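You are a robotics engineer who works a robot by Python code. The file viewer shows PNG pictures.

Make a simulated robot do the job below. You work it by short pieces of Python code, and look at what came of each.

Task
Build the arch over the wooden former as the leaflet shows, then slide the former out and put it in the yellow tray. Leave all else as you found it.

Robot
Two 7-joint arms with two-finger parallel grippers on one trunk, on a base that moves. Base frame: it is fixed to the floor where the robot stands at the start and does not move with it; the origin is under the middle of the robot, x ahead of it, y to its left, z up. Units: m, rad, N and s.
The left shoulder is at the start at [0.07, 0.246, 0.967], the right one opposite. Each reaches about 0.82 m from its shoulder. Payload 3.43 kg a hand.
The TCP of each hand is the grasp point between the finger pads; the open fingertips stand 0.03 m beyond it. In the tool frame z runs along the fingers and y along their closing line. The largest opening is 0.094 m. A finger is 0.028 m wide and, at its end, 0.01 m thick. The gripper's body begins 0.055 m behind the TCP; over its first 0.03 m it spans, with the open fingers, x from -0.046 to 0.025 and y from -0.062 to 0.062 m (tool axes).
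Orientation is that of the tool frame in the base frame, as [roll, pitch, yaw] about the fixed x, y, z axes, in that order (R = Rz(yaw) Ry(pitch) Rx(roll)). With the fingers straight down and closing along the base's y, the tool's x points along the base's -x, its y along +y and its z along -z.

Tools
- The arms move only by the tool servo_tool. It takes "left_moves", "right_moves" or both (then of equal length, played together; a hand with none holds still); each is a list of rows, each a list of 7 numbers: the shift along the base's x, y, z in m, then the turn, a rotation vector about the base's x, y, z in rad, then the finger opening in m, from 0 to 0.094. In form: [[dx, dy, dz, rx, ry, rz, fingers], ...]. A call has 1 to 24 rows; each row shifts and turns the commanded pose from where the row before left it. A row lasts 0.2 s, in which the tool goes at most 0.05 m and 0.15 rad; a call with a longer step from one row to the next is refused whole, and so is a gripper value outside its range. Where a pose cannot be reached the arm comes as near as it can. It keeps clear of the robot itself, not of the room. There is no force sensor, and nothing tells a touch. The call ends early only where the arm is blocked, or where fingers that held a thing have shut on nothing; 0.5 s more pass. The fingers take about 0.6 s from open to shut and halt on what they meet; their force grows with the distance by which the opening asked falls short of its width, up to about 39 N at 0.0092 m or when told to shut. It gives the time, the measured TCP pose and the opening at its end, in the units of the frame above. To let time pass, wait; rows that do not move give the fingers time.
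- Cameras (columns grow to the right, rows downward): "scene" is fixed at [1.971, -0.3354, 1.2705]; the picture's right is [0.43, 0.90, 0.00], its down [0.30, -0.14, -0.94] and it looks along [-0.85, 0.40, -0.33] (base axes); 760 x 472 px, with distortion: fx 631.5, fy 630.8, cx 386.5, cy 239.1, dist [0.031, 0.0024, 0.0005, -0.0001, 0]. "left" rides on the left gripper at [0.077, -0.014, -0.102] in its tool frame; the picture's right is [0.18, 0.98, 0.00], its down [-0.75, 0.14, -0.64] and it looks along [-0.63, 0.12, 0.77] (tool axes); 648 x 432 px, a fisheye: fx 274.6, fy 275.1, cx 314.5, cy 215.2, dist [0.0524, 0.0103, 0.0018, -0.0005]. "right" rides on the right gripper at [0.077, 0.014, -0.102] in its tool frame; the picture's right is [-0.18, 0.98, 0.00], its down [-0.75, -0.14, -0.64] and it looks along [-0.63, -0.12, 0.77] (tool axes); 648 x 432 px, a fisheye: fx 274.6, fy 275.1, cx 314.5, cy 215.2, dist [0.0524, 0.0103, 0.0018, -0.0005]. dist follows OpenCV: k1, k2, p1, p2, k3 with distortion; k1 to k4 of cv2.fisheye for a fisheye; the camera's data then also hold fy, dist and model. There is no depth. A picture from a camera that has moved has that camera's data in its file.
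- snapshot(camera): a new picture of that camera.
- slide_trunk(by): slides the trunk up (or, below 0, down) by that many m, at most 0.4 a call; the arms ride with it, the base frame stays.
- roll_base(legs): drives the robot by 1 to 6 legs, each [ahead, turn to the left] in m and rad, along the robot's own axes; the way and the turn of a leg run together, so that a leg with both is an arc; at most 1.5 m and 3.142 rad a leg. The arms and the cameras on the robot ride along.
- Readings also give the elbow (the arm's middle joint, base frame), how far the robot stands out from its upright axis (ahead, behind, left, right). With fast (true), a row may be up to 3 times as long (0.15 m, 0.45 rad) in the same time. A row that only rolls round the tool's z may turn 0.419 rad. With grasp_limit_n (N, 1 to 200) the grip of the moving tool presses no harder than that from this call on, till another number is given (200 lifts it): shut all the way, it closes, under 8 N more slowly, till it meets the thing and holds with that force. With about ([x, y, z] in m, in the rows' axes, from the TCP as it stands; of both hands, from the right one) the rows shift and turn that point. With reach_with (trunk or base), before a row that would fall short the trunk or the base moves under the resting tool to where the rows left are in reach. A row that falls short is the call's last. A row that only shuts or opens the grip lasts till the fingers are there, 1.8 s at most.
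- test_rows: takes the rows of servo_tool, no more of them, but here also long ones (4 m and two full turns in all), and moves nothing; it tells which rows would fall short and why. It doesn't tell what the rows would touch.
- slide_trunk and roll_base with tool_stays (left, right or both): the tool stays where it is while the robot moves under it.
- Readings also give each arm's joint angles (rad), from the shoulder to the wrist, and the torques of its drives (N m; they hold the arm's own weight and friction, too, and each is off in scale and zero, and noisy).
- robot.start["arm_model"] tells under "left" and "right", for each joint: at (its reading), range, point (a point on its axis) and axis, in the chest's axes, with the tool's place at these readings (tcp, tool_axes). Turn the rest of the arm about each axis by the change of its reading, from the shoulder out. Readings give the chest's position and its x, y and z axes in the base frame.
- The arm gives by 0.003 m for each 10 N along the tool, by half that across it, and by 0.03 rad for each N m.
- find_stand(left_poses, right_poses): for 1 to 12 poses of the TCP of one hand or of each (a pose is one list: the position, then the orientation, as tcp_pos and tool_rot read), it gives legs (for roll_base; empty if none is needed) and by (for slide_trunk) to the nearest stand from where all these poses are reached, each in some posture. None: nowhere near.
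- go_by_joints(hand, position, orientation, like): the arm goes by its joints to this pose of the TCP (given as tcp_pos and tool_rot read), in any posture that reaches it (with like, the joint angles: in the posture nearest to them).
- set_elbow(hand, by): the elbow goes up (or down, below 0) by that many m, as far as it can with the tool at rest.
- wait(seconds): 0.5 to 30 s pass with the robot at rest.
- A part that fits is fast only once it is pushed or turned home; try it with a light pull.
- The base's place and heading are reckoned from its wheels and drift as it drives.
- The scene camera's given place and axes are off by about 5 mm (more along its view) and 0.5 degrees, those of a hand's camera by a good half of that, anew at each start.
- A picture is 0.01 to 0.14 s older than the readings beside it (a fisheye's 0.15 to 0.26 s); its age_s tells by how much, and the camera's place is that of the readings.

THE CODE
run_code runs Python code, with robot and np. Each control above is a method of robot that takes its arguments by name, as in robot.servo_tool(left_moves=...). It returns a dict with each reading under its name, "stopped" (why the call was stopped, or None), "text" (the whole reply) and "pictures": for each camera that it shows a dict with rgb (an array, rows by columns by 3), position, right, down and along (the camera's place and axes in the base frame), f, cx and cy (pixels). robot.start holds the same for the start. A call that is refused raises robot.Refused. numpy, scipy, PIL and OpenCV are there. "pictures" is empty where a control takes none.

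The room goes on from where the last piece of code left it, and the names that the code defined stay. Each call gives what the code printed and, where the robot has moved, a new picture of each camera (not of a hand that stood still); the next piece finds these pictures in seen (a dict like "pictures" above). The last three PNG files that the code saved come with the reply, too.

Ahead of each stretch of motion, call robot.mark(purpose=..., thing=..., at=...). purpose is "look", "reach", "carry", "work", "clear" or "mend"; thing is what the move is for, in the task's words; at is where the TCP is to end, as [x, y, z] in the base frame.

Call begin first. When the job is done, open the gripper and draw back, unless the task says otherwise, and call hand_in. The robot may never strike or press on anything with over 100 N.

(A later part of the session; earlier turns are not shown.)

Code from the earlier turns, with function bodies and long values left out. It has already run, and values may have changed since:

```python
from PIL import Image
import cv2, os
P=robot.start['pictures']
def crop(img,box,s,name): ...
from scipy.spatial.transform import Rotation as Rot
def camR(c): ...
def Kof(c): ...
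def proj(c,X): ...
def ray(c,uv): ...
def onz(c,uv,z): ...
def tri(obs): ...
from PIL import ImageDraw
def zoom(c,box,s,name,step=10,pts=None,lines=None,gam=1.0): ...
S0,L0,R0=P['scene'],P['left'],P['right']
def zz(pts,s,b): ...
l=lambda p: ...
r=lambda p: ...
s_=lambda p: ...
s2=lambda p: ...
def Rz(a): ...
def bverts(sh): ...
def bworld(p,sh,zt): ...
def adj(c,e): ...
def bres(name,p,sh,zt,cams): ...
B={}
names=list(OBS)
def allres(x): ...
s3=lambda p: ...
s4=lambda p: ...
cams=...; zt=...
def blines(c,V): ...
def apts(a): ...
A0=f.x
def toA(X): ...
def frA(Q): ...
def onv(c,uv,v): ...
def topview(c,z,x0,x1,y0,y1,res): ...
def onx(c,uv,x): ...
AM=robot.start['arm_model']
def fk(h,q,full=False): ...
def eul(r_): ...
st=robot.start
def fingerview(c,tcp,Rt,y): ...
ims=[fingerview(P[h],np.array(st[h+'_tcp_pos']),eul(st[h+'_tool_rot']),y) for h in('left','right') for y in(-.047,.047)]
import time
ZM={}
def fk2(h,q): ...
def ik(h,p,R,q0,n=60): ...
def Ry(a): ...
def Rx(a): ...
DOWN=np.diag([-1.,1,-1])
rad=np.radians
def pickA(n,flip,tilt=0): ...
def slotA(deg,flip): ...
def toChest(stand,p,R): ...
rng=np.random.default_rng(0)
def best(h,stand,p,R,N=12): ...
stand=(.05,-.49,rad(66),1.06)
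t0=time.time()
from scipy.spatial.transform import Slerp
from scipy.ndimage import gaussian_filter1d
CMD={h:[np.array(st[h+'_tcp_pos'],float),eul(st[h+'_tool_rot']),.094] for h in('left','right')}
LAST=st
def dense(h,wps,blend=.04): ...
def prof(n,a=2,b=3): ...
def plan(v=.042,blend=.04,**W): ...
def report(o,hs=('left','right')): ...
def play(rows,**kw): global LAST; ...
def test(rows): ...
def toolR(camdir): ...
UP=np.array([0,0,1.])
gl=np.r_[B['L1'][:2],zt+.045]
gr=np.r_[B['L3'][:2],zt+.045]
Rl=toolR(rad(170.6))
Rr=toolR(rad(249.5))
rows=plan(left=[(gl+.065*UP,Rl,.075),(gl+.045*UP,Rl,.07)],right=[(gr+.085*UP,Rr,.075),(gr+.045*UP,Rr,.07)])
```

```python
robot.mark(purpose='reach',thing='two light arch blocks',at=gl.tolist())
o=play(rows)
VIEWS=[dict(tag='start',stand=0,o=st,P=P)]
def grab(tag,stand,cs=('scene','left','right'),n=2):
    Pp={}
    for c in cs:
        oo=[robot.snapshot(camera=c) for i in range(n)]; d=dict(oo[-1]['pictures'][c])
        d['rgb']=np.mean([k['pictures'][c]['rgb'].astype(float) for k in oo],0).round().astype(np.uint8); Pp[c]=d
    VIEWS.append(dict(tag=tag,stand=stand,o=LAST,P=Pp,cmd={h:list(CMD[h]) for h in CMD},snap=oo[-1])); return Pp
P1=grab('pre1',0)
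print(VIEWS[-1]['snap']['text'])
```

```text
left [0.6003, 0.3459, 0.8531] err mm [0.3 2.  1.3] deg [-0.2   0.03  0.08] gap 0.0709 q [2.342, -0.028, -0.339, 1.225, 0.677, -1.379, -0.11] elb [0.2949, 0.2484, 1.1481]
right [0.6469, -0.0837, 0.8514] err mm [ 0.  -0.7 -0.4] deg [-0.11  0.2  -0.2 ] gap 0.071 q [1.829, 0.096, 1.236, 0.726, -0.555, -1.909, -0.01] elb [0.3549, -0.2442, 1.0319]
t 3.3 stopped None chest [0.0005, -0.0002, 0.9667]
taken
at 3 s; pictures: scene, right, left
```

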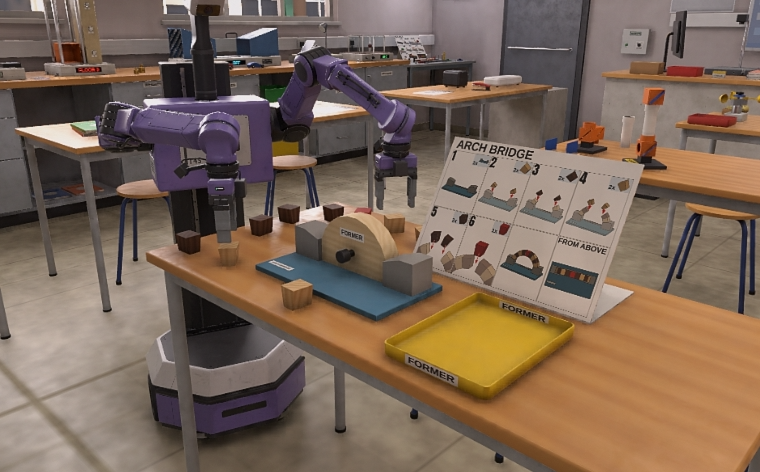

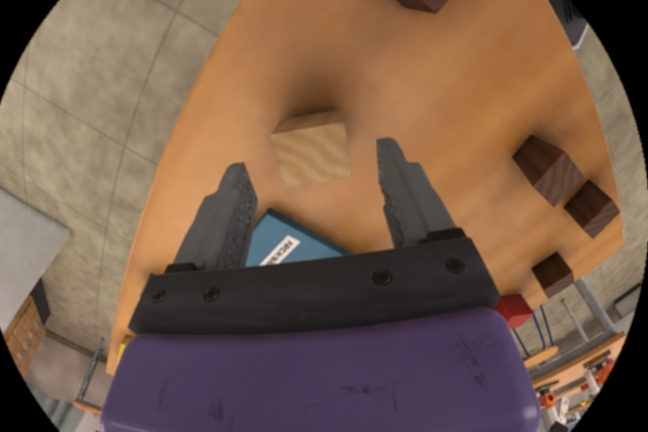

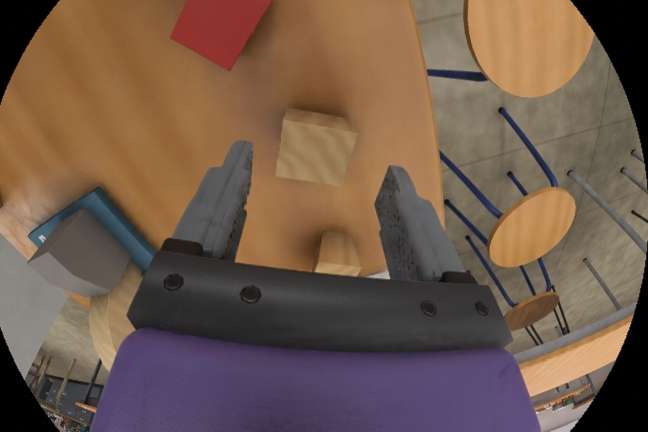

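```python
for V in VIEWS:
    for h in('left','right'):
        c=V['P'][h]; o=V['o']; Rt=eul(o[h+'_tool_rot']); t=np.array(o[h+'_tcp_pos'])
        tf,Rf,_,_=fk2(h,o[h+'_joint angles']); tf=tf+[0,0,.967]
        print(h,Rt.T@(c['position']-t),(camR(c)@Rt).ravel(),'| fk',Rf.T@(c['position']-tf),(tf-t)*1e3)
ims=[]
for V in VIEWS:
    ims.append(np.hstack([np.array(zoom(V['P'][h],b,6,None,10,gam=.7)) for h,b in(('left',(205,125,265,225)),('left',(365,155,425,255)),('right',(205,150,265,250)),('right',(365,125,425,225)))]))
Image.fromarray(np.vstack(ims)).save('a.png')
```

```text
left [ 0.0763 -0.0135 -0.1046] [ 0.1849  0.9827  0.     -0.7529  0.1417 -0.6427 -0.6317  0.1188  0.7661] | fk [ 0.0773 -0.0135 -0.1037] [0.9608 0.0596 0.8591]
right [ 0.0777  0.0147 -0.1022] [-0.1838  0.983  -0.0027 -0.754  -0.1427 -0.6412 -0.6307 -0.1159  0.7674] | fk [ 0.0778  0.015  -0.1028] [ 0.1715 -0.2998 -0.5847]
left [ 0.0775 -0.0145 -0.1025] [ 0.1844  0.9828 -0.0004 -0.753   0.1411 -0.6427 -0.6316  0.1188  0.7661] | fk [ 0.078  -0.0135 -0.1023] [ 0.3593 -1.0946  0.2602]
right [ 0.0781  0.0137 -0.1021] [-0.1854  0.9827  0.0007 -0.7536 -0.1418 -0.6419 -0.6306 -0.1195  0.7668] | fk [ 0.0772  0.0138 -0.1019] [-0.2133 -0.738   0.2422]
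at 3 s; pictures: a.png
```

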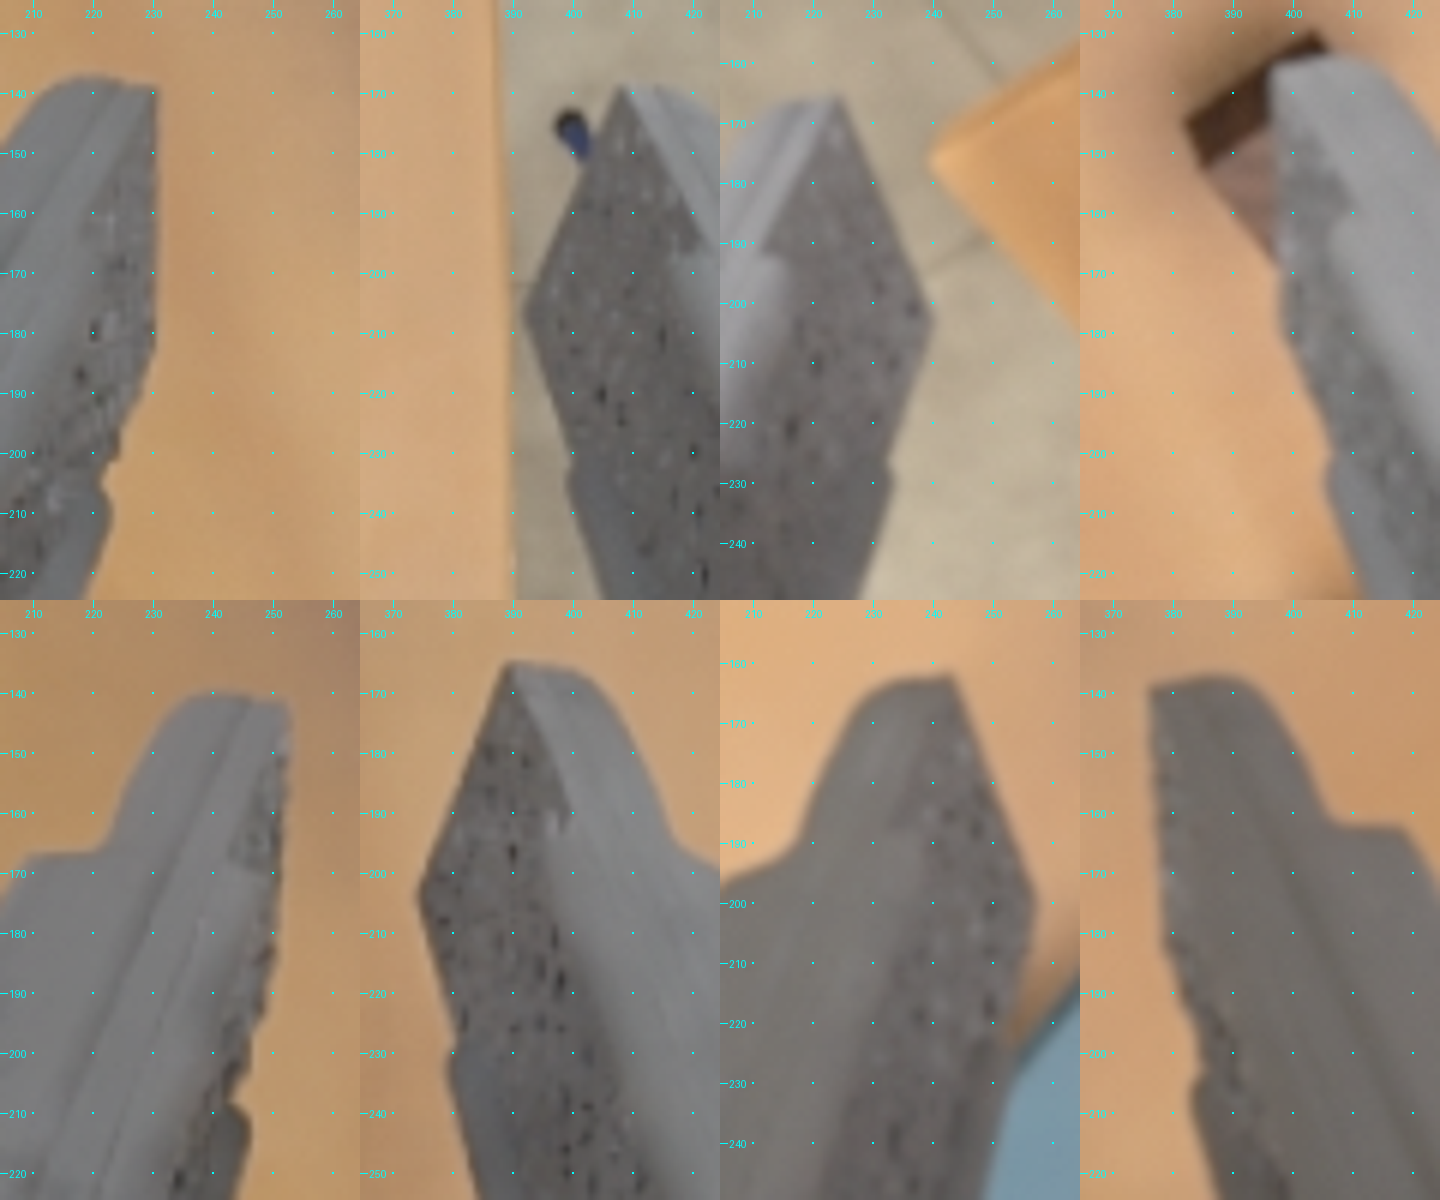

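```python
from scipy.ndimage import map_coordinates
def orth(M):
    u,_,v=np.linalg.svd(np.array(M,float)); return u@v
MOUNT={'left':(np.array([.0773,-.0139,-.1023]),orth([[.1846,.9828,0],[-.753,.1414,-.6427],[-.6317,.1187,.7661]])),
       'right':(np.array([.0773,.0139,-.1023]),orth([[-.1846,.9828,0],[-.753,-.1414,-.6427],[-.6317,-.1187,.7661]]))}
def T(R,p):
    M=np.eye(4);M[:3,:3]=R;M[:3,3]=p;return M
def T6(e): return T(cv2.Rodrigues(np.array(e[3:6],float))[0],e[:3])
def ap(M,X): return np.asarray(X)@M[:3,:3].T+M[:3,3]
inv=np.linalg.inv
TM={h:T(MOUNT[h][1].T,MOUNT[h][0]) for h in MOUNT}
X={};PR={}
def addp(k,v,sig): X[k]=np.array(v,float).ravel().copy(); PR[k]=(X[k].copy(),np.broadcast_to(np.array(sig,float),X[k].shape).copy())
for h in MOUNT: addp('e'+h,np.zeros(6),[.003,.003,.005,.005,.005,.005])
addp('escene',np.zeros(6),[.005,.005,.009,.008,.008,.008])
addp('zt',[zt],.02); addp('sh',[.039,.028,.044,.04],.005); addp('fin',[.014,.03,0],[.0003,.0007,.0005])
addp('A',A0[:3],[.02,.02,.05]); addp('plate',[.1795,-.1351,.0539,.012],.01); addp('ab',A0[7:],.01)
addp('fs',[.1,.0312,.018,.0955],.005); addp('fp',[0,0,0],[.001,.002,.005])
for n in names: addp(n,B[n],[.02,.02,.3])
def Tstand(X,k):   # true world <- reported frame
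    if k==0: return np.eye(4)
    e=X['st%d'%k]; c=STC[k]; return T(np.eye(3),c)@T6(e)@T(np.eye(3),-c)
STC={}
def toolrep(vi,h):
    V=VIEWS[vi]
    if 'T'+h not in V: c=V['P'][h]; V['T'+h]=T(camR(c).T,c['position'])@inv(TM[h])
    return V['T'+h]
TS0=T(camR(S0).T,S0['position'])
def Ttool(X,vi,h): return Tstand(X,VIEWS[vi]['stand'])@toolrep(vi,h)@T6(X['v%d%s'%(vi,h)])
def Tcam(X,vi,c): return TS0@T6(X['escene']) if c=='scene' else Ttool(X,vi,c)@TM[c]@T6(X['e'+c])
def pj(c,Y):
    k=c['dist']
    if c['model']=='fisheye':
        r=np.hypot(Y[:,0],Y[:,1]); th=np.arctan2(r,Y[:,2]); t2=th*th; s=th*(1+t2*(k[0]+t2*(k[1]+t2*(k[2]+t2*k[3]))))/np.maximum(r,1e-12)
        return np.c_[c['f']*Y[:,0]*s+c['cx'],c['fy']*Y[:,1]*s+c['cy']]
    x=Y[:,0]/Y[:,2];y=Y[:,1]/Y[:,2];r2=x*x+y*y;g=1+r2*(k[0]+r2*k[1])
    return np.c_[c['f']*(x*g+2*k[2]*x*y+k[3]*(r2+2*x*x))+c['cx'],c['fy']*(y*g+k[2]*(r2+2*y*y)+2*k[3]*x*y)+c['cy']]
def TA(X): a=X['A']; return T(cv2.Rodrigues(np.array([0,0,a[2]]))[0],[a[0],a[1],X['zt'][0]])
def prism(poly,y0,y1):
    poly=np.array(poly,float); n=len(poly); return np.r_[np.c_[poly[:,0],np.full(n,y0),poly[:,1]],np.c_[poly[:,0],np.full(n,y1),poly[:,1]]]
def wedge(X): wt,wb,d,h=X['sh']; return prism([(-wb/2,0),(wb/2,0),(wt/2,h),(-wt/2,h)],-d/2,d/2)
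NF=36
def Tblock(X,vi,n,state):
    if state=='table': p=X[n]; return T(cv2.Rodrigues(np.array([0,0,p[2]]))[0],[p[0],p[1],X['zt'][0]])
    if state in('left','right'): return Ttool(X,vi,state)@Thand(X,n)
    e=X[state]; return TA(X)@T(np.eye(3),[0,0,.0312])@T6([0,0,0,0,rad(SLOT[n]),0])@T(np.eye(3),[0,0,.12])@T6(e)@T(np.eye(3),[0,0,-.02])
def Thand(X,n): return T(DOWN,[0,0,.025])@T6(X['h'+n])@T(np.eye(3),[0,0,-.02])
SLOT={}
def verts(X,vi,name):
    if name in names: return ap(Tblock(X,vi,name,VIEWS[vi]['state'][name]),wedge(X))
    if name[:3]=='fin':
        h=name[4:]; sg=1 if name[3]=='+' else -1; w,z,dg=X['fin']; g=VIEWS[vi]['o'][h+'_finger_gap']/2+dg
        return ap(Ttool(X,vi,h),prism([(-w,-.07),(w,-.07),(w,z),(-w,z)],*sorted([sg*g,sg*(g+.024)])))
    pu,v0,v1,pt=X['plate']
    if name=='plate': return ap(TA(X),prism([(-pu,0),(pu,0),(pu,pt),(-pu,pt)],v0,v1))
    if name in('ab-','ab+'):
        ai,ao,ad,h1,h2,us=X['ab']; sg=1 if name[2]=='+' else -1
        return ap(TA(X),prism([(sg*ai,pt),(sg*ao,pt),(sg*ao,h2),(sg*us,h2),(sg*ai,h1)],-ad,ad))
    r_,zc,t,w=X['fs']; e=X[VIEWS[vi]['state'].get('fp','fp')]; M=TA(X)@T6([e[0],e[1],0,0,0,e[2]])
    if name=='knob':
        a=np.arange(8)*np.pi/4; return ap(M,prism(np.c_[.016*np.cos(a),.054+.016*np.sin(a)],-.057,-t))
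    a=np.linspace(rad(18),rad(162),NF+1)
    return ap(M,prism([(r_*np.cos(a[0]),pt)]+list(zip(r_*np.cos(a),zc+r_*np.sin(a)))+[(-r_*np.cos(a[0]),pt)],-t,t))
def topo(V):
    n=len(V)//2; F=[list(range(n)),list(range(n,2*n))]+[[i,(i+1)%n,n+(i+1)%n,n+i] for i in range(n)]
    E=[(i,(i+1)%n,0,2+i) for i in range(n)]+[(n+i,n+(i+1)%n,1,2+i) for i in range(n)]+[(i,n+i,2+(i-1)%n,2+i) for i in range(n)]
    c=V.mean(0);N=[];Dd=[]
    for f in F:
        m=np.cross(V[f[len(f)//3]]-V[f[0]],V[f[2*len(f)//3]]-V[f[0]]); m/=np.linalg.norm(m)
        if m@(V[f[0]]-c)<0:m=-m
        N.append(m);Dd.append(m@V[f[0]])
    return E,np.array(N),np.array(Dd)
def hidden(o,Q,N,Dd,grow):
    den=(Q-o)@N.T; num=(Dd+grow-N@o)[None,:]
    with np.errstate(divide='ignore',invalid='ignore'): t=num/den
    t0=np.where(den<0,t,-np.inf).max(1); t1=np.where(den>0,t,np.inf).min(1)
    return (t0<t1)&(t1>0)&(t0<1-(grow*2+.0015)/np.linalg.norm(Q-o,axis=1))
BODY={'left':[(88,432),(105,370),(122,330),(106,290),(120,240),(160,228),(200,236),(210,255),(300,268),(400,276),(465,266),(498,270),(515,340),(545,410),(545,432)],
      'right':[(98,432),(102,390),(126,325),(133,275),(160,258),(250,262),(330,252),(400,240),(440,224),(495,218),(522,280),(510,310),(543,390),(543,432)]}
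MASK={}
for h in BODY:
    m=np.zeros((432,648),np.uint8); cv2.circle(m,(314,215),322,1,-1); cv2.fillPoly(m,[np.array(BODY[h])],0); m[:4]=0;m[-4:]=0;m[:,:4]=0;m[:,-4:]=0; MASK[h]=m
m=np.ones((472,760),np.uint8); cv2.fillPoly(m,[np.array([(452,133),(648,162),(592,326),(408,258)])],0); MASK['scene']=m
def objs(vi): return [n for n in names if VIEWS[vi]['state'][n]]+['plate','ab-','ab+']+(['former','knob'] if VIEWS[vi]['state'].get('fp','fp') else [])+['fin'+s+h for h in MOUNT if h in VIEWS[vi]['P'] for s in '+-']
def visible(vi,cn,step=2.5):
    c=VIEWS[vi]['P'][cn]; Tc=Tcam(X,vi,cn); Ti=inv(Tc); o=Tc[:3,3]
    G={n:verts(X,vi,n) for n in objs(vi)}
    for h in MOUNT:
        if h!=cn and h in VIEWS[vi]['P']:
            G['finb'+h]=ap(Ttool(X,vi,h),prism([(-.05,-.053),(.028,-.053),(.1,-.09),(.1,-.13),(.05,-.25),(-.05,-.25)],-.065,.065))
    TP={n:topo(G[n]) for n in G}; out={}
    for n,V in G.items():
        if n[:3]=='fin' or n=='knob': continue
        E,N,Dd=TP[n]; fv=N@o>Dd; L=[]
        Y=ap(Ti,V)
        if (Y[:,2]<0.005).all(): continue
        q=pj(c,Y)
        for k,(a,b,f1,f2) in enumerate(E):
            if not(fv[f1] or fv[f2]): continue
            if N[f1]@N[f2]>.98 and fv[f1]==fv[f2]: continue
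            ln=np.linalg.norm(q[a]-q[b]); rim=(n=='former' and np.linalg.norm(V[a]-V[b])<.012)
            if rim: mm=max(1,int(ln/step)); ts=(np.arange(mm)+.5)/mm
            elif ln>6: ts=np.linspace(2.5/ln,1-2.5/ln,min(60,max(2,int((ln-5)/step))))
            else: continue
            L+=[(a,b,t,(1000+f1 if rim else k)) for t in ts]
        if not L: continue
        L=np.array(L); a=L[:,0].astype(int);b=L[:,1].astype(int);t=L[:,2:3]; Q=V[a]*(1-t)+V[b]*t
        Yq=ap(Ti,Q); u=pj(c,Yq); tg=pj(c,ap(Ti,Q+(V[b]-V[a])*1e-3))-u; tg/=np.linalg.norm(tg,axis=1)[:,None]
        H,W=MASK[cn].shape; ok=(Yq[:,2]>.005)&(u[:,0]>0)&(u[:,0]<W-1)&(u[:,1]>0)&(u[:,1]<H-1)
        ok[ok]=MASK[cn][u[ok,1].round().astype(int),u[ok,0].round().astype(int)]>0
        for m in G:
            if m!=n: ok&=~hidden(o,Q,TP[m][1],TP[m][2],.0012 if m[:3]=='fin' else 0)
        if ok.sum()>2: out[n]=dict(a=a[ok],b=b[ok],t=t[ok],u=u[ok],tg=tg[ok],e=L[ok,3].astype(int))
    return out
from scipy.spatial import cKDTree
MEAS={}
def measure(vi,cn,rng_=3,only=None,thr=2.5):
    c=VIEWS[vi]['P'][cn]; vis=visible(vi,cn)
    if not vis: MEAS[vi,cn]=[]; return
    if 'lin' not in c: c['lin']=cv2.GaussianBlur(((c['rgb']/255.)**2.2).astype(np.float32),(0,0),.6)
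    allu=np.concatenate([d['u'] for d in vis.values()]); allt=np.concatenate([d['tg'] for d in vis.values()]); alle=np.concatenate([d['e']+2000*i for i,d in enumerate(vis.values())]); tree=cKDTree(allu)
    out=[]; ds=np.arange(-rng_-1,rng_+1.01,.25)
    for i,(n,d) in enumerate(vis.items()):
        if only and n not in only: continue
        u,tg=d['u'],d['tg']; nr=np.c_[-tg[:,1],tg[:,0]]; pr=0
        for w in(-1,0,1):
            q=(u[:,None]+w*tg[:,None]+ds[None,:,None]*nr[:,None]).astype(np.float32)
            pr=pr+cv2.remap(c['lin'],q[...,0],q[...,1],cv2.INTER_CUBIC,borderMode=cv2.BORDER_REPLICATE)/3
        sc_=255/2.2*np.maximum(pr.mean(1,keepdims=True),.004)**(1/2.2-1)
        g=np.linalg.norm(gaussian_filter1d(pr*sc_,2,axis=1,order=1,mode='nearest')*4,axis=2)
        pk=np.zeros_like(g); pk[:,1:-1]=g[:,1:-1]*((g[:,1:-1]>g[:,:-2])&(g[:,1:-1]>=g[:,2:])); pk[:,:4]=0;pk[:,-4:]=0
        j=(pk*np.exp(-.5*(ds/(rng_*.8))**2)).argmax(1); ii=np.arange(len(u)); ok=pk[ii,j]>thr; j=np.clip(j,1,len(ds)-2)
        off=ds[j]+.25*.5*(g[ii,j-1]-g[ii,j+1])/np.minimum(g[ii,j-1]-2*g[ii,j]+g[ii,j+1],-1e-9)
        for k,nb in enumerate(tree.query_ball_point(u,3.2)):
            for m in nb:
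                if alle[m]!=d['e'][k]+2000*i and abs(allt[m]@tg[k])>.8 and (alle[m]//2000==i or abs((allu[m]-u[k])@nr[k])>.7): ok[k]=False;break
        if ok.sum()<3: continue
        cnt=np.array([(d['e'][ok]==e).sum() for e in d['e'][ok]])
        sig=np.sqrt(.15**2*(1+cnt*.7)+(2./g[ii,j][ok])**2*(1+cnt*.3))
        out.append(dict(n=n,a=d['a'][ok],b=d['b'][ok],t=d['t'][ok],m=(u+off[:,None]*nr)[ok],nr=nr[ok],sig=sig,e=d['e'][ok]))
    MEAS[vi,cn]=out
class Spy(dict):
    def __init__(s,d): super().__init__(d); s.used=set()
    def __getitem__(s,k): s.used.add(k); return super().__getitem__(k)
def eres(X,vi,cn,g):
    V=verts(X,vi,g['n']); Q=V[g['a']]*(1-g['t'])+V[g['b']]*g['t']
    return ((pj(VIEWS[vi]['P'][cn],ap(inv(Tcam(X,vi,cn)),Q))-g['m'])*g['nr']).sum(1)
FOBS=[('left',.094,[(231,139),(230.7,182),(408,168.5),(391.5,206.5)]),('right',.094,[(224,165),(240.5,203),(396,135.5),(397.7,178.5)]),
      ('left',.0707,[(253,141.5),(251,185),(389,164.7),(374,204)]),('right',.0707,[(243.3,161.7),(257.7,201),(375.7,139),(378,182)])]
def fres(X,h,g,uv):
    w,z,dg=X['fin']; y=g/2+dg
    return (pj(P[h],ap(inv(TM[h]@T6(X['e'+h])),np.array([(w,-y,z),(-w,-y,z),(w,y,z),(-w,y,z)])))-uv).ravel()
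EXTRA=[((lambda X,f=f:fres(X,*f)),.5) for f in FOBS]
SD={}
def solve(free=None,it=3,soft=.6):
    Gs=[((lambda X,k=k,g=g:eres(X,*k,g)),g['sig'],soft) for k,L in MEAS.items() for g in L]+[(f,s,1e9) for f,s in EXTRA]
    keys=[k for k in X if free is None or k in free]; ofs=dict(zip(keys,np.cumsum([0]+[len(X[k]) for k in keys]))); n=sum(len(X[k]) for k in keys)
    GG=[]
    for f,s,so in Gs:
        sp=Spy(X); f(sp); us=[k for k in sp.used if k in ofs]
        if us: GG.append((f,s,so,us))
    for _ in range(it):
        Hh=np.zeros((n,n)); bb=np.zeros(n)
        for k in keys:
            i=np.arange(len(X[k]))+ofs[k]; Hh[i,i]+=1/PR[k][1]**2; bb[i]+=(X[k]-PR[k][0])/PR[k][1]**2
        for f,s,so,us in GG:
            r0=f(X); J=[];idx=[]
            for k in us:
                for j in range(len(X[k])):
                    X[k][j]+=1e-6; J.append((f(X)-r0)/1e-6); X[k][j]-=1e-6; idx.append(ofs[k]+j)
            J=np.array(J); w=1/s**2/(1+(r0/so)**2); Hh[np.ix_(idx,idx)]+=(J*w)@J.T; bb[idx]+=(J*w)@r0
        dx=-np.linalg.solve(Hh,bb)
        for k in keys: X[k]+=dx[ofs[k]:ofs[k]+len(X[k])]
    sd=np.sqrt(np.diag(inv(Hh)))
    for k in keys: SD[k]=sd[ofs[k]:ofs[k]+len(X[k])]
STATE={n:'table' for n in names}
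def reg(vi):
    VIEWS[vi]['state']=dict(STATE)
    for h in MOUNT:
        if h in VIEWS[vi]['P']: addp('v%d%s'%(vi,h),np.zeros(6),[.0005]*3+[.002]*3)
def show(vi,cn,box=None,s=2.2,name=None,gam=.8,meas=True):
    c=VIEWS[vi]['P'][cn]; box=box or (0,0,c['rgb'].shape[1],c['rgb'].shape[0]); im=zoom(c,box,s,None,0,gam=gam); d=ImageDraw.Draw(im)
    for v in visible(vi,cn).values():
        for p in v['u']: x_,y_=(p-box[:2]+.5)*s; d.rectangle([x_-.6,y_-.6,x_+.6,y_+.6],fill=(0,255,0))
    if meas:
      for g in MEAS.get((vi,cn),[]):
        for p in g['m']: x_,y_=(p-box[:2]+.5)*s; d.point([x_,y_],fill=(255,0,255))
    if name: im.save(name)
    return im
def pp(*ks):
    for k in ks: print(k,(X[k]*1e3).round(2),'+-',(SD[k]*1e3).round(2))
def rms(vi,cn): return {g['n']:(len(g['a']),round(float(np.median(np.abs(eres(X,vi,cn,g)))),2)) for g in MEAS[vi,cn]}
reg(0);reg(1)
for k,c0,c1 in(('escene',S0,cams['S']),('eleft',L0,cams['L']),('eright',R0,cams['R'])):
    M=inv(T(camR(c0).T,c0['position']))@T(camR(c1).T,c1['position']); X[k]=np.r_[M[:3,3],cv2.Rodrigues(M[:3,:3])[0].ravel()]
for cn in P: measure(0,cn,2)
solve()
t0=time.time()
for rg,so in((5,2),(3,1),(2,.5),(1.5,.4)):
    for vi in(0,1):
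        for cn in P: measure(vi,cn,rg if vi else min(rg,2))
    solve(soft=so)
print(time.time()-t0); pp(*X)
for k in MEAS: print(k,rms(*k))
show(1,'left',name='a.png');show(1,'right',name='b.png');show(0,'scene',(165,190,450,330),5,'c.png')
```

```text
1.844062328338623
eleft [-3.44 -2.25  3.69  2.44  4.59  5.14] +- [0.26 0.51 0.99 1.58 1.52 1.3 ]
eright [ 1.95  0.22  0.13  2.84 -0.07 -0.67] +- [0.27 0.51 1.01 1.49 1.51 1.29]
escene [ 1.72  5.28 -0.78  6.74  3.61 -5.71] +- [1.98 1.23 1.79 0.48 1.2  0.5 ]
zt [758.64] +- [0.99]
sh [39.2  27.74 44.82 41.55] +- [0.08 0.13 0.07 0.09]
fin [13.63 29.78  0.89] +- [0.11 0.67 0.25]
A [834.94 146.72 374.44] +- [0.63 0.5  1.48]
plate [ 179.21 -134.67   55.35   13.29] +- [0.3  0.26 0.25 0.14]
ab [ 95.68 172.24  29.92  64.58  78.95 139.24] +- [0.26 0.28 0.15 0.23 0.17 0.64]
fs [99.41 32.53 19.92 95.5 ] +- [0.39 0.43 0.19 5.  ]
fp [-1.44  1.44 -1.73] +- [0.46 0.44 3.26]
D1 [ 534.39 -152.03 1995.61] +- [0.54 0.43 6.53]
D2 [477.57  33.18 544.91] +- [0.47 0.32 3.38]
D3 [ 410.15  125.43 2156.05] +- [0.48 0.33 4.22]
D4 [ 454.24  234.04 1840.27] +- [0.48 0.33 5.26]
K [519.75 292.27 971.11] +- [0.49 0.34 3.89]
L1 [ 601.4   343.18 -168.5 ] +- [0.52 0.38 3.71]
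L2 [ 726.51  363.02 1376.76] +- [0.61 0.45 5.37]
L3 [ 647.7   -83.11 1201.49] +- [0.51 0.4  4.75]
L4 [923.45 -17.05 321.18] +- [ 0.81  0.61 13.2 ]
v0left [ 0.53  0.82  1.21 -2.01  0.44  0.38] +- [0.34 0.34 0.34 1.39 1.52 1.28]
v0right [-0.28 -0.43  0.62  3.4   0.08 -0.25] +- [0.39 0.42 0.38 1.42 1.47 1.27]
v1left [-0.45 -0.06 -1.39 -1.    0.49  0.99] +- [0.36 0.36 0.33 1.42 1.54 1.32]
v1right [ 0.32  0.11 -0.49 -2.23  0.24 -1.23] +- [0.38 0.42 0.35 1.43 1.48 1.28]
(0, 'scene') {'D1': (22, 0.05), 'D2': (22, 0.09), 'D3': (19, 0.06), 'D4': (11, 0.11), 'K': (6, 0.2), 'L1': (24, 0.15), 'L2': (5, 0.06), 'L3': (20, 0.13), 'L4': (41, 0.09), 'plate': (147, 0.23), 'ab-': (35, 0.11), 'ab+': (45, 0.08), 'former': (83, 0.13)}
(0, 'right') {'D1': (40, 0.09), 'D2': (19, 0.14), 'D3': (33, 0.07), 'D4': (45, 0.07), 'K': (32, 0.08), 'L1': (31, 0.11), 'L2': (16, 0.12), 'L3': (20, 0.09), 'plate': (25, 0.55)}
(0, 'left') {'D1': (26, 0.07), 'D2': (58, 0.05), 'D3': (70, 0.07), 'D4': (48, 0.09), 'K': (64, 0.09), 'L1': (56, 0.13), 'L2': (12, 0.27), 'L3': (44, 0.11), 'plate': (8, 0.46)}
(1, 'scene') {'D1': (22, 0.06), 'D2': (21, 0.1), 'D3': (19, 0.06), 'D4': (11, 0.13), 'K': (6, 0.22), 'L1': (23, 0.15), 'L2': (5, 0.05), 'L3': (15, 0.11), 'L4': (41, 0.11), 'plate': (147, 0.22), 'ab-': (35, 0.11), 'ab+': (45, 0.09), 'former': (83, 0.12)}
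(1, 'right') {'D1': (19, 0.09), 'D2': (86, 0.06), 'D3': (67, 0.07), 'D4': (41, 0.07), 'K': (13, 0.07), 'L3': (115, 0.3), 'plate': (61, 0.42)}
(1, 'left') {'K': (40, 0.04), 'L1': (123, 0.28), 'L2': (49, 0.28), 'plate': (24, 0.17), 'ab-': (117, 0.13), 'former': (30, 0.19)}
at 3 s; pictures: a.png, b.png, c.png
```

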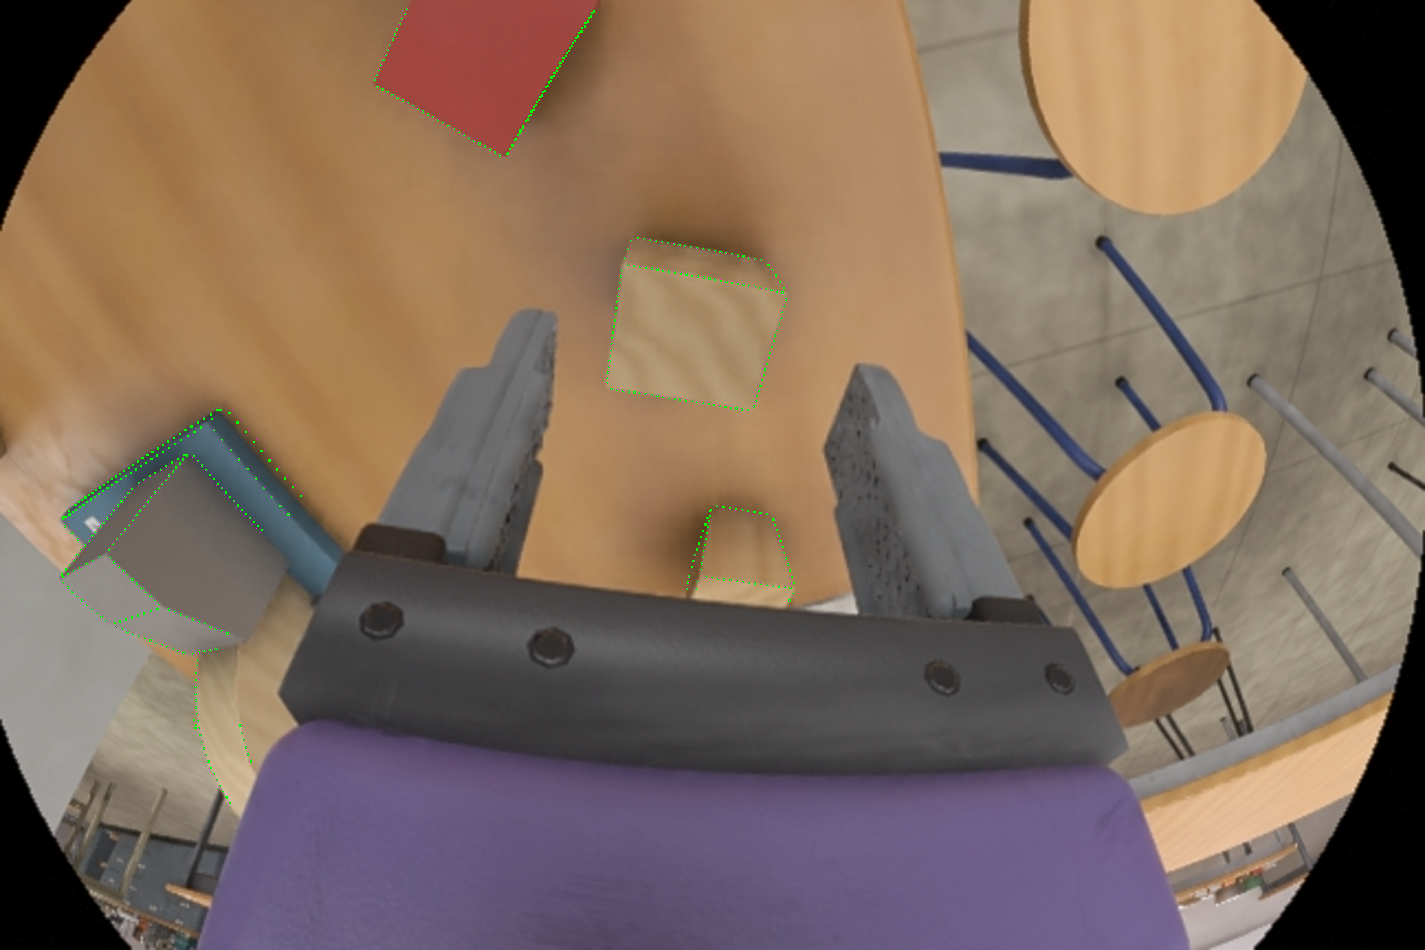

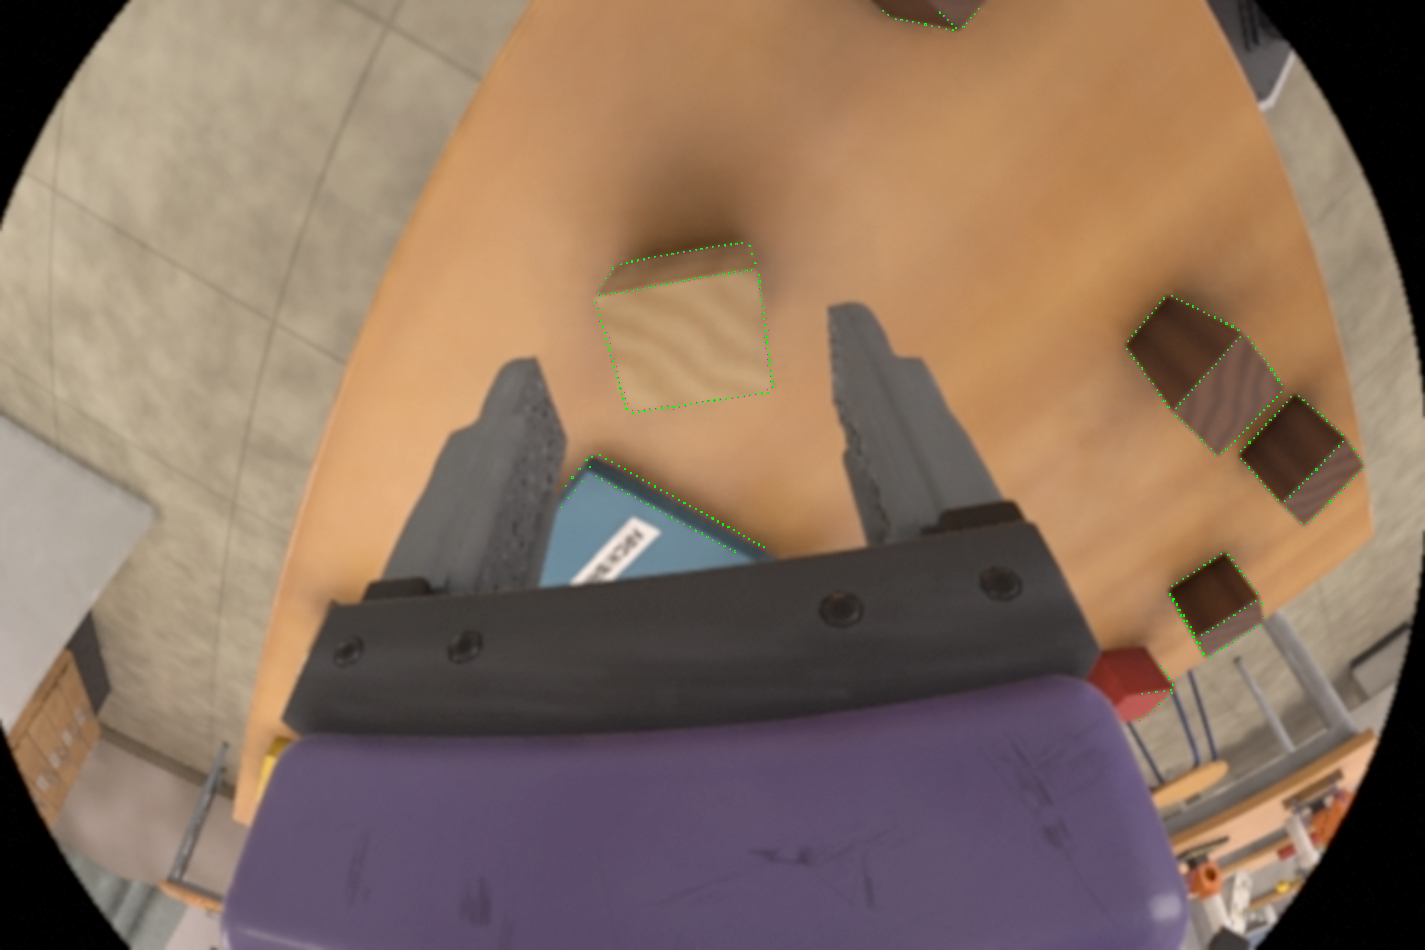

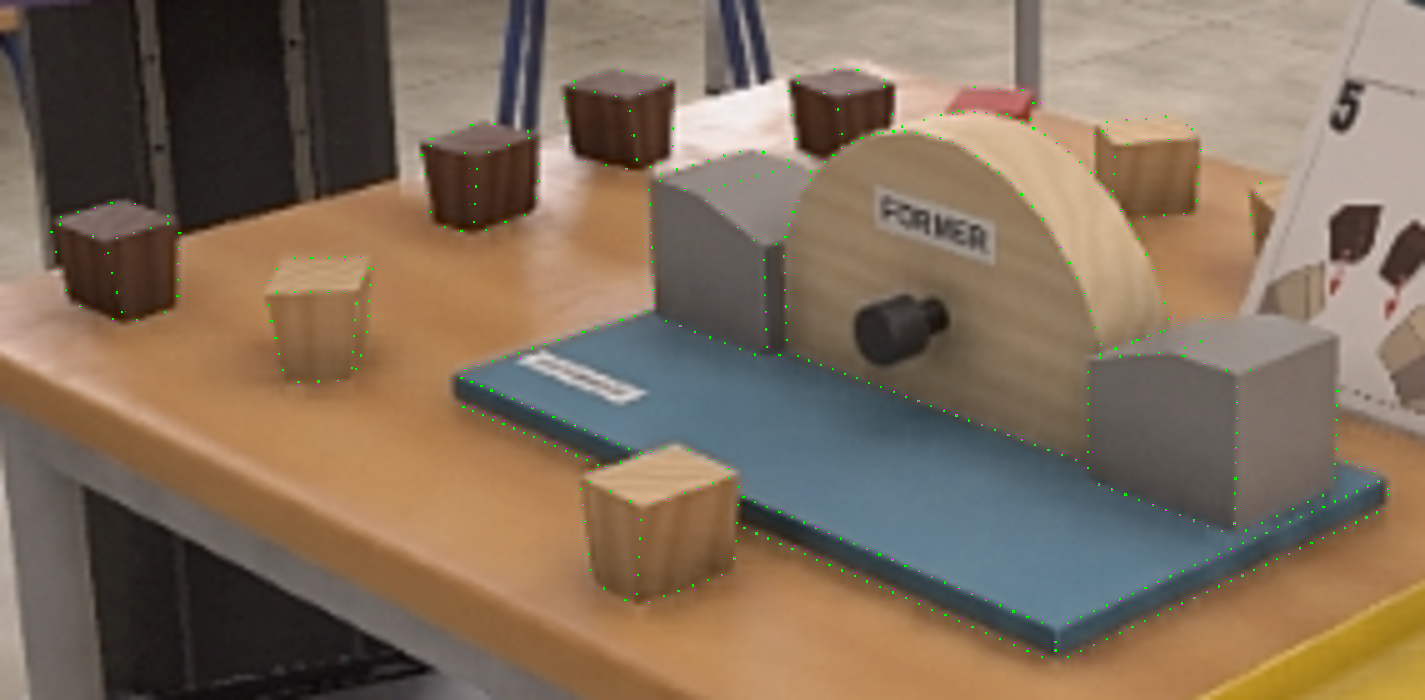

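```python
GAM={'left':1.,'right':1.,'scene':1.}
def measure(vi,cn,rng_=3,only=None,thr=2.5):
    c=VIEWS[vi]['P'][cn]; vis=visible(vi,cn); ga=GAM[cn]
    if not vis: MEAS[vi,cn]=[]; return
    if c.get('ga')!=ga: c['lin']=cv2.GaussianBlur(((c['rgb']/255.)**ga).astype(np.float32),(0,0),.5); c['ga']=ga
    allu=np.concatenate([d['u'] for d in vis.values()]); allt=np.concatenate([d['tg'] for d in vis.values()]); alle=np.concatenate([d['e']+2000*i for i,d in enumerate(vis.values())]); tree=cKDTree(allu)
    out=[]; ds=np.arange(-rng_-1,rng_+1.01,.25)
    for i,(n,d) in enumerate(vis.items()):
        if only and n not in only: continue
        u,tg=d['u'],d['tg']; nr=np.c_[-tg[:,1],tg[:,0]]; pr=0
        for w in(-1,0,1):
            q=(u[:,None]+w*tg[:,None]+ds[None,:,None]*nr[:,None]).astype(np.float32)
            pr=pr+cv2.remap(c['lin'],q[...,0],q[...,1],cv2.INTER_LANCZOS4,borderMode=cv2.BORDER_REPLICATE)/3
        sc_=255/ga*np.maximum(pr.mean(1,keepdims=True),.004)**(1/ga-1)
        g=np.linalg.norm(gaussian_filter1d(pr*sc_,2,axis=1,order=1,mode='nearest')*4,axis=2)
        pk=np.zeros_like(g); pk[:,1:-1]=g[:,1:-1]*((g[:,1:-1]>g[:,:-2])&(g[:,1:-1]>=g[:,2:])); pk[:,:4]=0;pk[:,-4:]=0
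        j=(pk*np.exp(-.5*(ds/(rng_*.8))**2)).argmax(1); ii=np.arange(len(u)); ok=pk[ii,j]>thr; j=np.clip(j,1,len(ds)-2)
        off=ds[j]+.25*.5*(g[ii,j-1]-g[ii,j+1])/np.minimum(g[ii,j-1]-2*g[ii,j]+g[ii,j+1],-1e-9)
        for k,nb in enumerate(tree.query_ball_point(u,3.2)):
            for m in nb:
                if alle[m]!=d['e'][k]+2000*i and abs(allt[m]@tg[k])>.8 and (alle[m]//2000==i or abs((allu[m]-u[k])@nr[k])>.7): ok[k]=False;break
        if ok.sum()<3: continue
        cnt=np.array([(d['e'][ok]==e).sum() for e in d['e'][ok]])
        sig=np.sqrt(.15**2*(1+cnt*.7)+(2./g[ii,j][ok])**2*(1+cnt*.3))
        V=verts(X,vi,n); low=(np.maximum(V[d['a'],2],V[d['b'],2])<X['zt'][0]+.002)[ok]; sig[low]*=2.5
        out.append(dict(n=n,a=d['a'][ok],b=d['b'][ok],t=d['t'][ok],m=(u+off[:,None]*nr)[ok],nr=nr[ok],sig=sig,e=d['e'][ok]))
    MEAS[vi,cn]=out
MEAS.pop((1,'scene'))
for ga in(2.2,1.5,.7,1.):
    for k in GAM: GAM[k]=ga
    for rg,so in((2,.5),(1.5,.4)):
        for k in list(MEAS): measure(*k,rg)
        solve(soft=so)
    print(ga,{k:round(float(np.mean(np.minimum(np.abs(np.concatenate([eres(X,*k,g) for g in MEAS[k]])),.6))),3) for k in MEAS}); pp('sh','zt','ab','fs','plate')
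pp(*X)
for k in MEAS: print(k,rms(*k))
```

```text
2.2 {(0, 'scene'): 0.21, (0, 'right'): 0.162, (0, 'left'): 0.131, (1, 'right'): 0.207, (1, 'left'): 0.243}
sh [39.19 27.76 44.77 41.54] +- [0.08 0.18 0.08 0.19]
zt [758.69] +- [1.]
ab [ 95.62 172.19  29.93  64.86  79.24 139.01] +- [0.33 0.34 0.16 0.34 0.27 0.68]
fs [99.37 33.12 19.97 95.5 ] +- [0.5  0.58 0.22 5.  ]
plate [ 179.52 -135.02   55.33   13.71] +- [0.36 0.3  0.3  0.26]
1.5 {(0, 'scene'): 0.21, (0, 'right'): 0.171, (0, 'left'): 0.132, (1, 'right'): 0.197, (1, 'left'): 0.215}
sh [39.16 27.41 44.68 41.22] +- [0.08 0.18 0.08 0.19]
zt [758.84] +- [1.]
ab [ 95.53 172.04  29.88  64.53  78.86 138.88] +- [0.33 0.34 0.16 0.34 0.27 0.68]
fs [99.25 32.91 20.03 95.5 ] +- [0.5  0.57 0.22 5.  ]
plate [ 179.34 -135.09   55.24   13.3 ] +- [0.36 0.3  0.31 0.26]
0.7 {(0, 'scene'): 0.226, (0, 'right'): 0.216, (0, 'left'): 0.153, (1, 'right'): 0.244, (1, 'left'): 0.231}
sh [39.14 27.05 44.58 40.78] +- [0.07 0.19 0.08 0.2 ]
zt [759.06] +- [1.01]
ab [ 95.51 172.01  29.83  64.03  78.32 138.92] +- [0.33 0.34 0.16 0.34 0.28 0.69]
fs [99.17 32.5  20.1  95.5 ] +- [0.5  0.58 0.22 5.  ]
plate [ 179.51 -135.12   55.34   12.79] +- [0.4  0.31 0.33 0.27]
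1.0 {(0, 'scene'): 0.216, (0, 'right'): 0.192, (0, 'left'): 0.143, (1, 'right'): 0.226, (1, 'left'): 0.222}
sh [39.15 27.18 44.61 40.96] +- [0.08 0.18 0.08 0.2 ]
zt [758.95] +- [1.]
ab [ 95.47 171.93  29.85  64.23  78.53 138.8 ] +- [0.33 0.34 0.16 0.34 0.28 0.68]
fs [99.19 32.65 20.08 95.5 ] +- [0.5  0.57 0.22 5.  ]
plate [ 179.26 -135.15   55.14   12.95] +- [0.37 0.3  0.31 0.26]
eleft [-3.29 -2.17  3.9   3.25  3.64  5.01] +- [0.27 0.51 0.99 1.62 1.54 1.31]
eright [ 1.98  0.24  0.06  2.88 -0.15 -1.12] +- [0.27 0.51 1.02 1.52 1.51 1.3 ]
escene [ 1.3   4.33  0.37  6.22  3.74 -6.38] +- [2.16 1.47 1.89 0.7  1.32 0.66]
zt [758.95] +- [1.]
sh [39.15 27.18 44.61 40.96] +- [0.08 0.18 0.08 0.2 ]
fin [13.63 29.8   0.88] +- [0.11 0.67 0.25]
A [834.2  146.81 375.54] +- [0.68 0.54 1.75]
plate [ 179.26 -135.15   55.14   12.95] +- [0.37 0.3  0.31 0.26]
ab [ 95.47 171.93  29.85  64.23  78.53 138.8 ] +- [0.33 0.34 0.16 0.34 0.28 0.68]
fs [99.19 32.65 20.08 95.5 ] +- [0.5  0.57 0.22 5.  ]
fp [-0.85  0.97 -2.11] +- [0.55 0.52 3.78]
D1 [ 534.32 -152.   1989.38] +- [0.55 0.44 7.67]
D2 [477.43  33.14 544.17] +- [0.47 0.33 3.53]
D3 [ 410.04  125.33 2154.57] +- [0.48 0.33 4.6 ]
D4 [ 454.21  234.06 1843.19] +- [0.48 0.34 5.75]
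K [519.61 292.17 972.67] +- [0.49 0.34 4.07]
L1 [ 601.06  342.96 -166.07] +- [0.52 0.38 3.93]
L2 [ 726.13  362.53 1373.12] +- [0.63 0.45 5.69]
L3 [ 647.59  -83.2  1204.18] +- [0.51 0.41 5.1 ]
L4 [921.93 -16.66 311.03] +- [ 0.99  0.67 19.28]
v0left [ 0.34  0.88  1.29 -2.11  1.45  0.23] +- [0.34 0.34 0.34 1.41 1.56 1.3 ]
v0right [-0.32 -0.37  0.16  3.9   0.63 -0.26] +- [0.4  0.42 0.39 1.44 1.49 1.27]
v1left [-0.26 -0.23 -1.11 -0.59 -0.39  1.3 ] +- [0.36 0.36 0.34 1.44 1.58 1.34]
v1right [ 0.31  0.13 -0.37 -2.53 -0.34 -1.51] +- [0.39 0.42 0.35 1.44 1.49 1.29]
(0, 'scene') {'D1': (23, 0.1), 'D2': (22, 0.08), 'D3': (19, 0.09), 'D4': (12, 0.07), 'K': (5, 0.32), 'L1': (22, 0.14), 'L2': (3, 0.2), 'L3': (20, 0.15), 'L4': (42, 0.12), 'plate': (147, 0.33), 'ab-': (36, 0.08), 'ab+': (45, 0.09), 'former': (84, 0.16)}
(0, 'right') {'D1': (40, 0.1), 'D2': (17, 0.07), 'D3': (32, 0.1), 'D4': (43, 0.12), 'K': (32, 0.14), 'L1': (31, 0.12), 'L2': (16, 0.13), 'L3': (18, 0.14), 'plate': (27, 1.08)}
(0, 'left') {'D1': (28, 0.06), 'D2': (58, 0.05), 'D3': (70, 0.08), 'D4': (47, 0.1), 'K': (64, 0.09), 'L1': (56, 0.15), 'L2': (12, 0.37), 'L3': (43, 0.14), 'plate': (8, 0.51)}
(1, 'right') {'D1': (18, 0.08), 'D2': (85, 0.12), 'D3': (66, 0.11), 'D4': (41, 0.1), 'K': (12, 0.11), 'L3': (116, 0.33), 'plate': (59, 0.79)}
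(1, 'left') {'K': (40, 0.04), 'L1': (120, 0.23), 'L2': (46, 0.23), 'plate': (25, 0.19), 'ab-': (116, 0.11), 'former': (30, 0.23)}
at 3 s; pictures: none, as the robot has not moved
```

```python
def toolread(o,h,c=None):
    Mc=T(orth(np.array(o['chest axes']).T),np.array(o['chest position'])); tf,Rf,_,_=fk2(h,o[h+'_joint angles'])
    L=[T(eul(o[h+'_tool_rot']),o[h+'_tcp_pos']),Mc@T(Rf,tf)]
    if c is not None: L.append(T(camR(c).T,c['position'])@inv(TM[h]))
    return L
def meanT(L): return T(orth(sum(M[:3,:3] for M in L)),np.mean([M[:3,3] for M in L],0))
def toolrep(vi,h):
    V=VIEWS[vi]
    if 'TT'+h not in V: V['TT'+h]=meanT(toolread(V['o'],h,V['P'][h]))
    return V['TT'+h]
for k in GAM: GAM[k]=1.7
for c_ in 'LDK': addp('sh'+c_,np.zeros(4),.002)
def wedge(X,n='D'): wt,wb,d,h=X['sh']+X['sh'+n[0]]; return prism([(-wb/2,0),(wb/2,0),(wt/2,h),(-wt/2,h)],-d/2,d/2)
_verts=verts
def verts(X,vi,name):
    if name in names: return ap(Tblock(X,vi,name,VIEWS[vi]['state'][name]),wedge(X,name))
    return _verts(X,vi,name)
for rg,so in((2,.5),(1.5,.4),(1.5,.4)):
    for k in list(MEAS): measure(*k,rg)
    solve(soft=so)
pp(*X)
for c_ in 'LDK': print(c_,(X['sh']+X['sh'+c_])*1e3)
for k in MEAS: print(k,rms(*k))
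a=show(1,'left',(262,95,372,195),7,meas=False);b=show(1,'right',(258,95,368,195),7,meas=False)
a2=zoom(P1['left'],(262,95,372,195),7,None,0);b2=zoom(P1['right'],(258,95,368,195),7,None,0)
Image.fromarray(np.vstack([np.hstack([a,b]),np.hstack([a2,b2])])).save('a.png')
```

```text
eleft [-3.41 -2.16  2.75  2.24  4.38  4.24] +- [0.27 0.52 0.99 1.69 1.55 1.31]
eright [ 1.86  0.45 -0.61  3.86  0.66 -1.25] +- [0.27 0.52 1.02 1.55 1.52 1.3 ]
escene [ 2.37  3.66 -0.22  6.06  2.85 -6.45] +- [2.2  1.52 1.9  0.74 1.34 0.7 ]
zt [759.14] +- [1.]
sh [39.19 27.63 44.7  41.21] +- [1.13 1.14 1.13 1.14]
fin [13.71 29.84  1.14] +- [0.11 0.67 0.25]
A [834.34 146.62 375.86] +- [0.69 0.54 1.79]
plate [ 179.4  -135.07   55.23   13.41] +- [0.38 0.3  0.31 0.26]
ab [ 95.57 172.08  29.9   64.61  78.96 138.92] +- [0.34 0.35 0.16 0.35 0.28 0.69]
fs [99.28 32.94 20.05 95.5 ] +- [0.5  0.59 0.22 5.  ]
fp [-0.85  0.97 -2.23] +- [0.55 0.52 3.77]
D1 [ 534.4  -152.4  1992.25] +- [0.55 0.44 7.77]
D2 [477.41  32.67 546.28] +- [0.48 0.33 3.47]
D3 [ 409.87  124.86 2155.8 ] +- [0.48 0.33 4.21]
D4 [ 453.86  233.54 1842.29] +- [0.49 0.34 5.68]
K [519.39 291.85 973.09] +- [0.5  0.35 4.07]
L1 [ 600.81  342.76 -166.09] +- [0.52 0.38 3.88]
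L2 [ 725.99  362.5  1373.64] +- [0.64 0.46 5.75]
L3 [ 647.68  -83.49 1204.34] +- [0.52 0.41 5.  ]
L4 [922.12 -16.78 312.5 ] +- [ 0.98  0.67 18.67]
v0left [ 0.15  0.89  0.54 -1.82  0.64 -0.33] +- [0.34 0.34 0.35 1.41 1.57 1.3 ]
v0right [-0.16  0.    0.62  2.45  0.38 -1.17] +- [0.4  0.42 0.39 1.44 1.5  1.27]
v1left [-0.08 -0.37 -1.03 -0.66  0.18  1.01] +- [0.37 0.36 0.35 1.44 1.6  1.35]
v1right [ 0.51 -0.12 -0.16 -1.28  0.28 -0.95] +- [0.39 0.42 0.36 1.46 1.51 1.29]
shL [-0.04 -0.22  0.02  0.12] +- [1.13 1.15 1.13 1.13]
shD [-0.06 -0.13 -0.01  0.13] +- [1.13 1.15 1.13 1.13]
shK [ 0.13  0.29  0.1  -0.06] +- [1.14 1.18 1.13 1.13]
L [39.152  27.4074 44.7221 41.3263]
D [39.1298 27.4912 44.6866 41.3335]
K [39.3214 27.9202 44.798  41.1507]
(0, 'scene') {'D1': (24, 0.07), 'D2': (22, 0.11), 'D3': (19, 0.09), 'D4': (12, 0.07), 'K': (5, 0.27), 'L1': (22, 0.13), 'L2': (3, 0.1), 'L3': (20, 0.15), 'L4': (41, 0.1), 'plate': (147, 0.29), 'ab-': (36, 0.08), 'ab+': (45, 0.07), 'former': (84, 0.14)}
(0, 'right') {'D1': (40, 0.08), 'D2': (18, 0.09), 'D3': (32, 0.1), 'D4': (46, 0.12), 'K': (32, 0.05), 'L1': (31, 0.11), 'L2': (17, 0.14), 'L3': (20, 0.12), 'plate': (25, 0.86)}
(0, 'left') {'D1': (28, 0.06), 'D2': (58, 0.05), 'D3': (72, 0.07), 'D4': (48, 0.12), 'K': (64, 0.06), 'L1': (56, 0.11), 'L2': (12, 0.28), 'L3': (44, 0.12), 'plate': (9, 0.4)}
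(1, 'right') {'D1': (18, 0.06), 'D2': (86, 0.07), 'D3': (66, 0.06), 'D4': (41, 0.07), 'K': (14, 0.1), 'L3': (116, 0.25), 'plate': (60, 0.66)}
(1, 'left') {'K': (40, 0.04), 'L1': (122, 0.19), 'L2': (48, 0.25), 'plate': (25, 0.19), 'ab-': (117, 0.12), 'former': (31, 0.23)}
at 3 s; pictures: a.png
```

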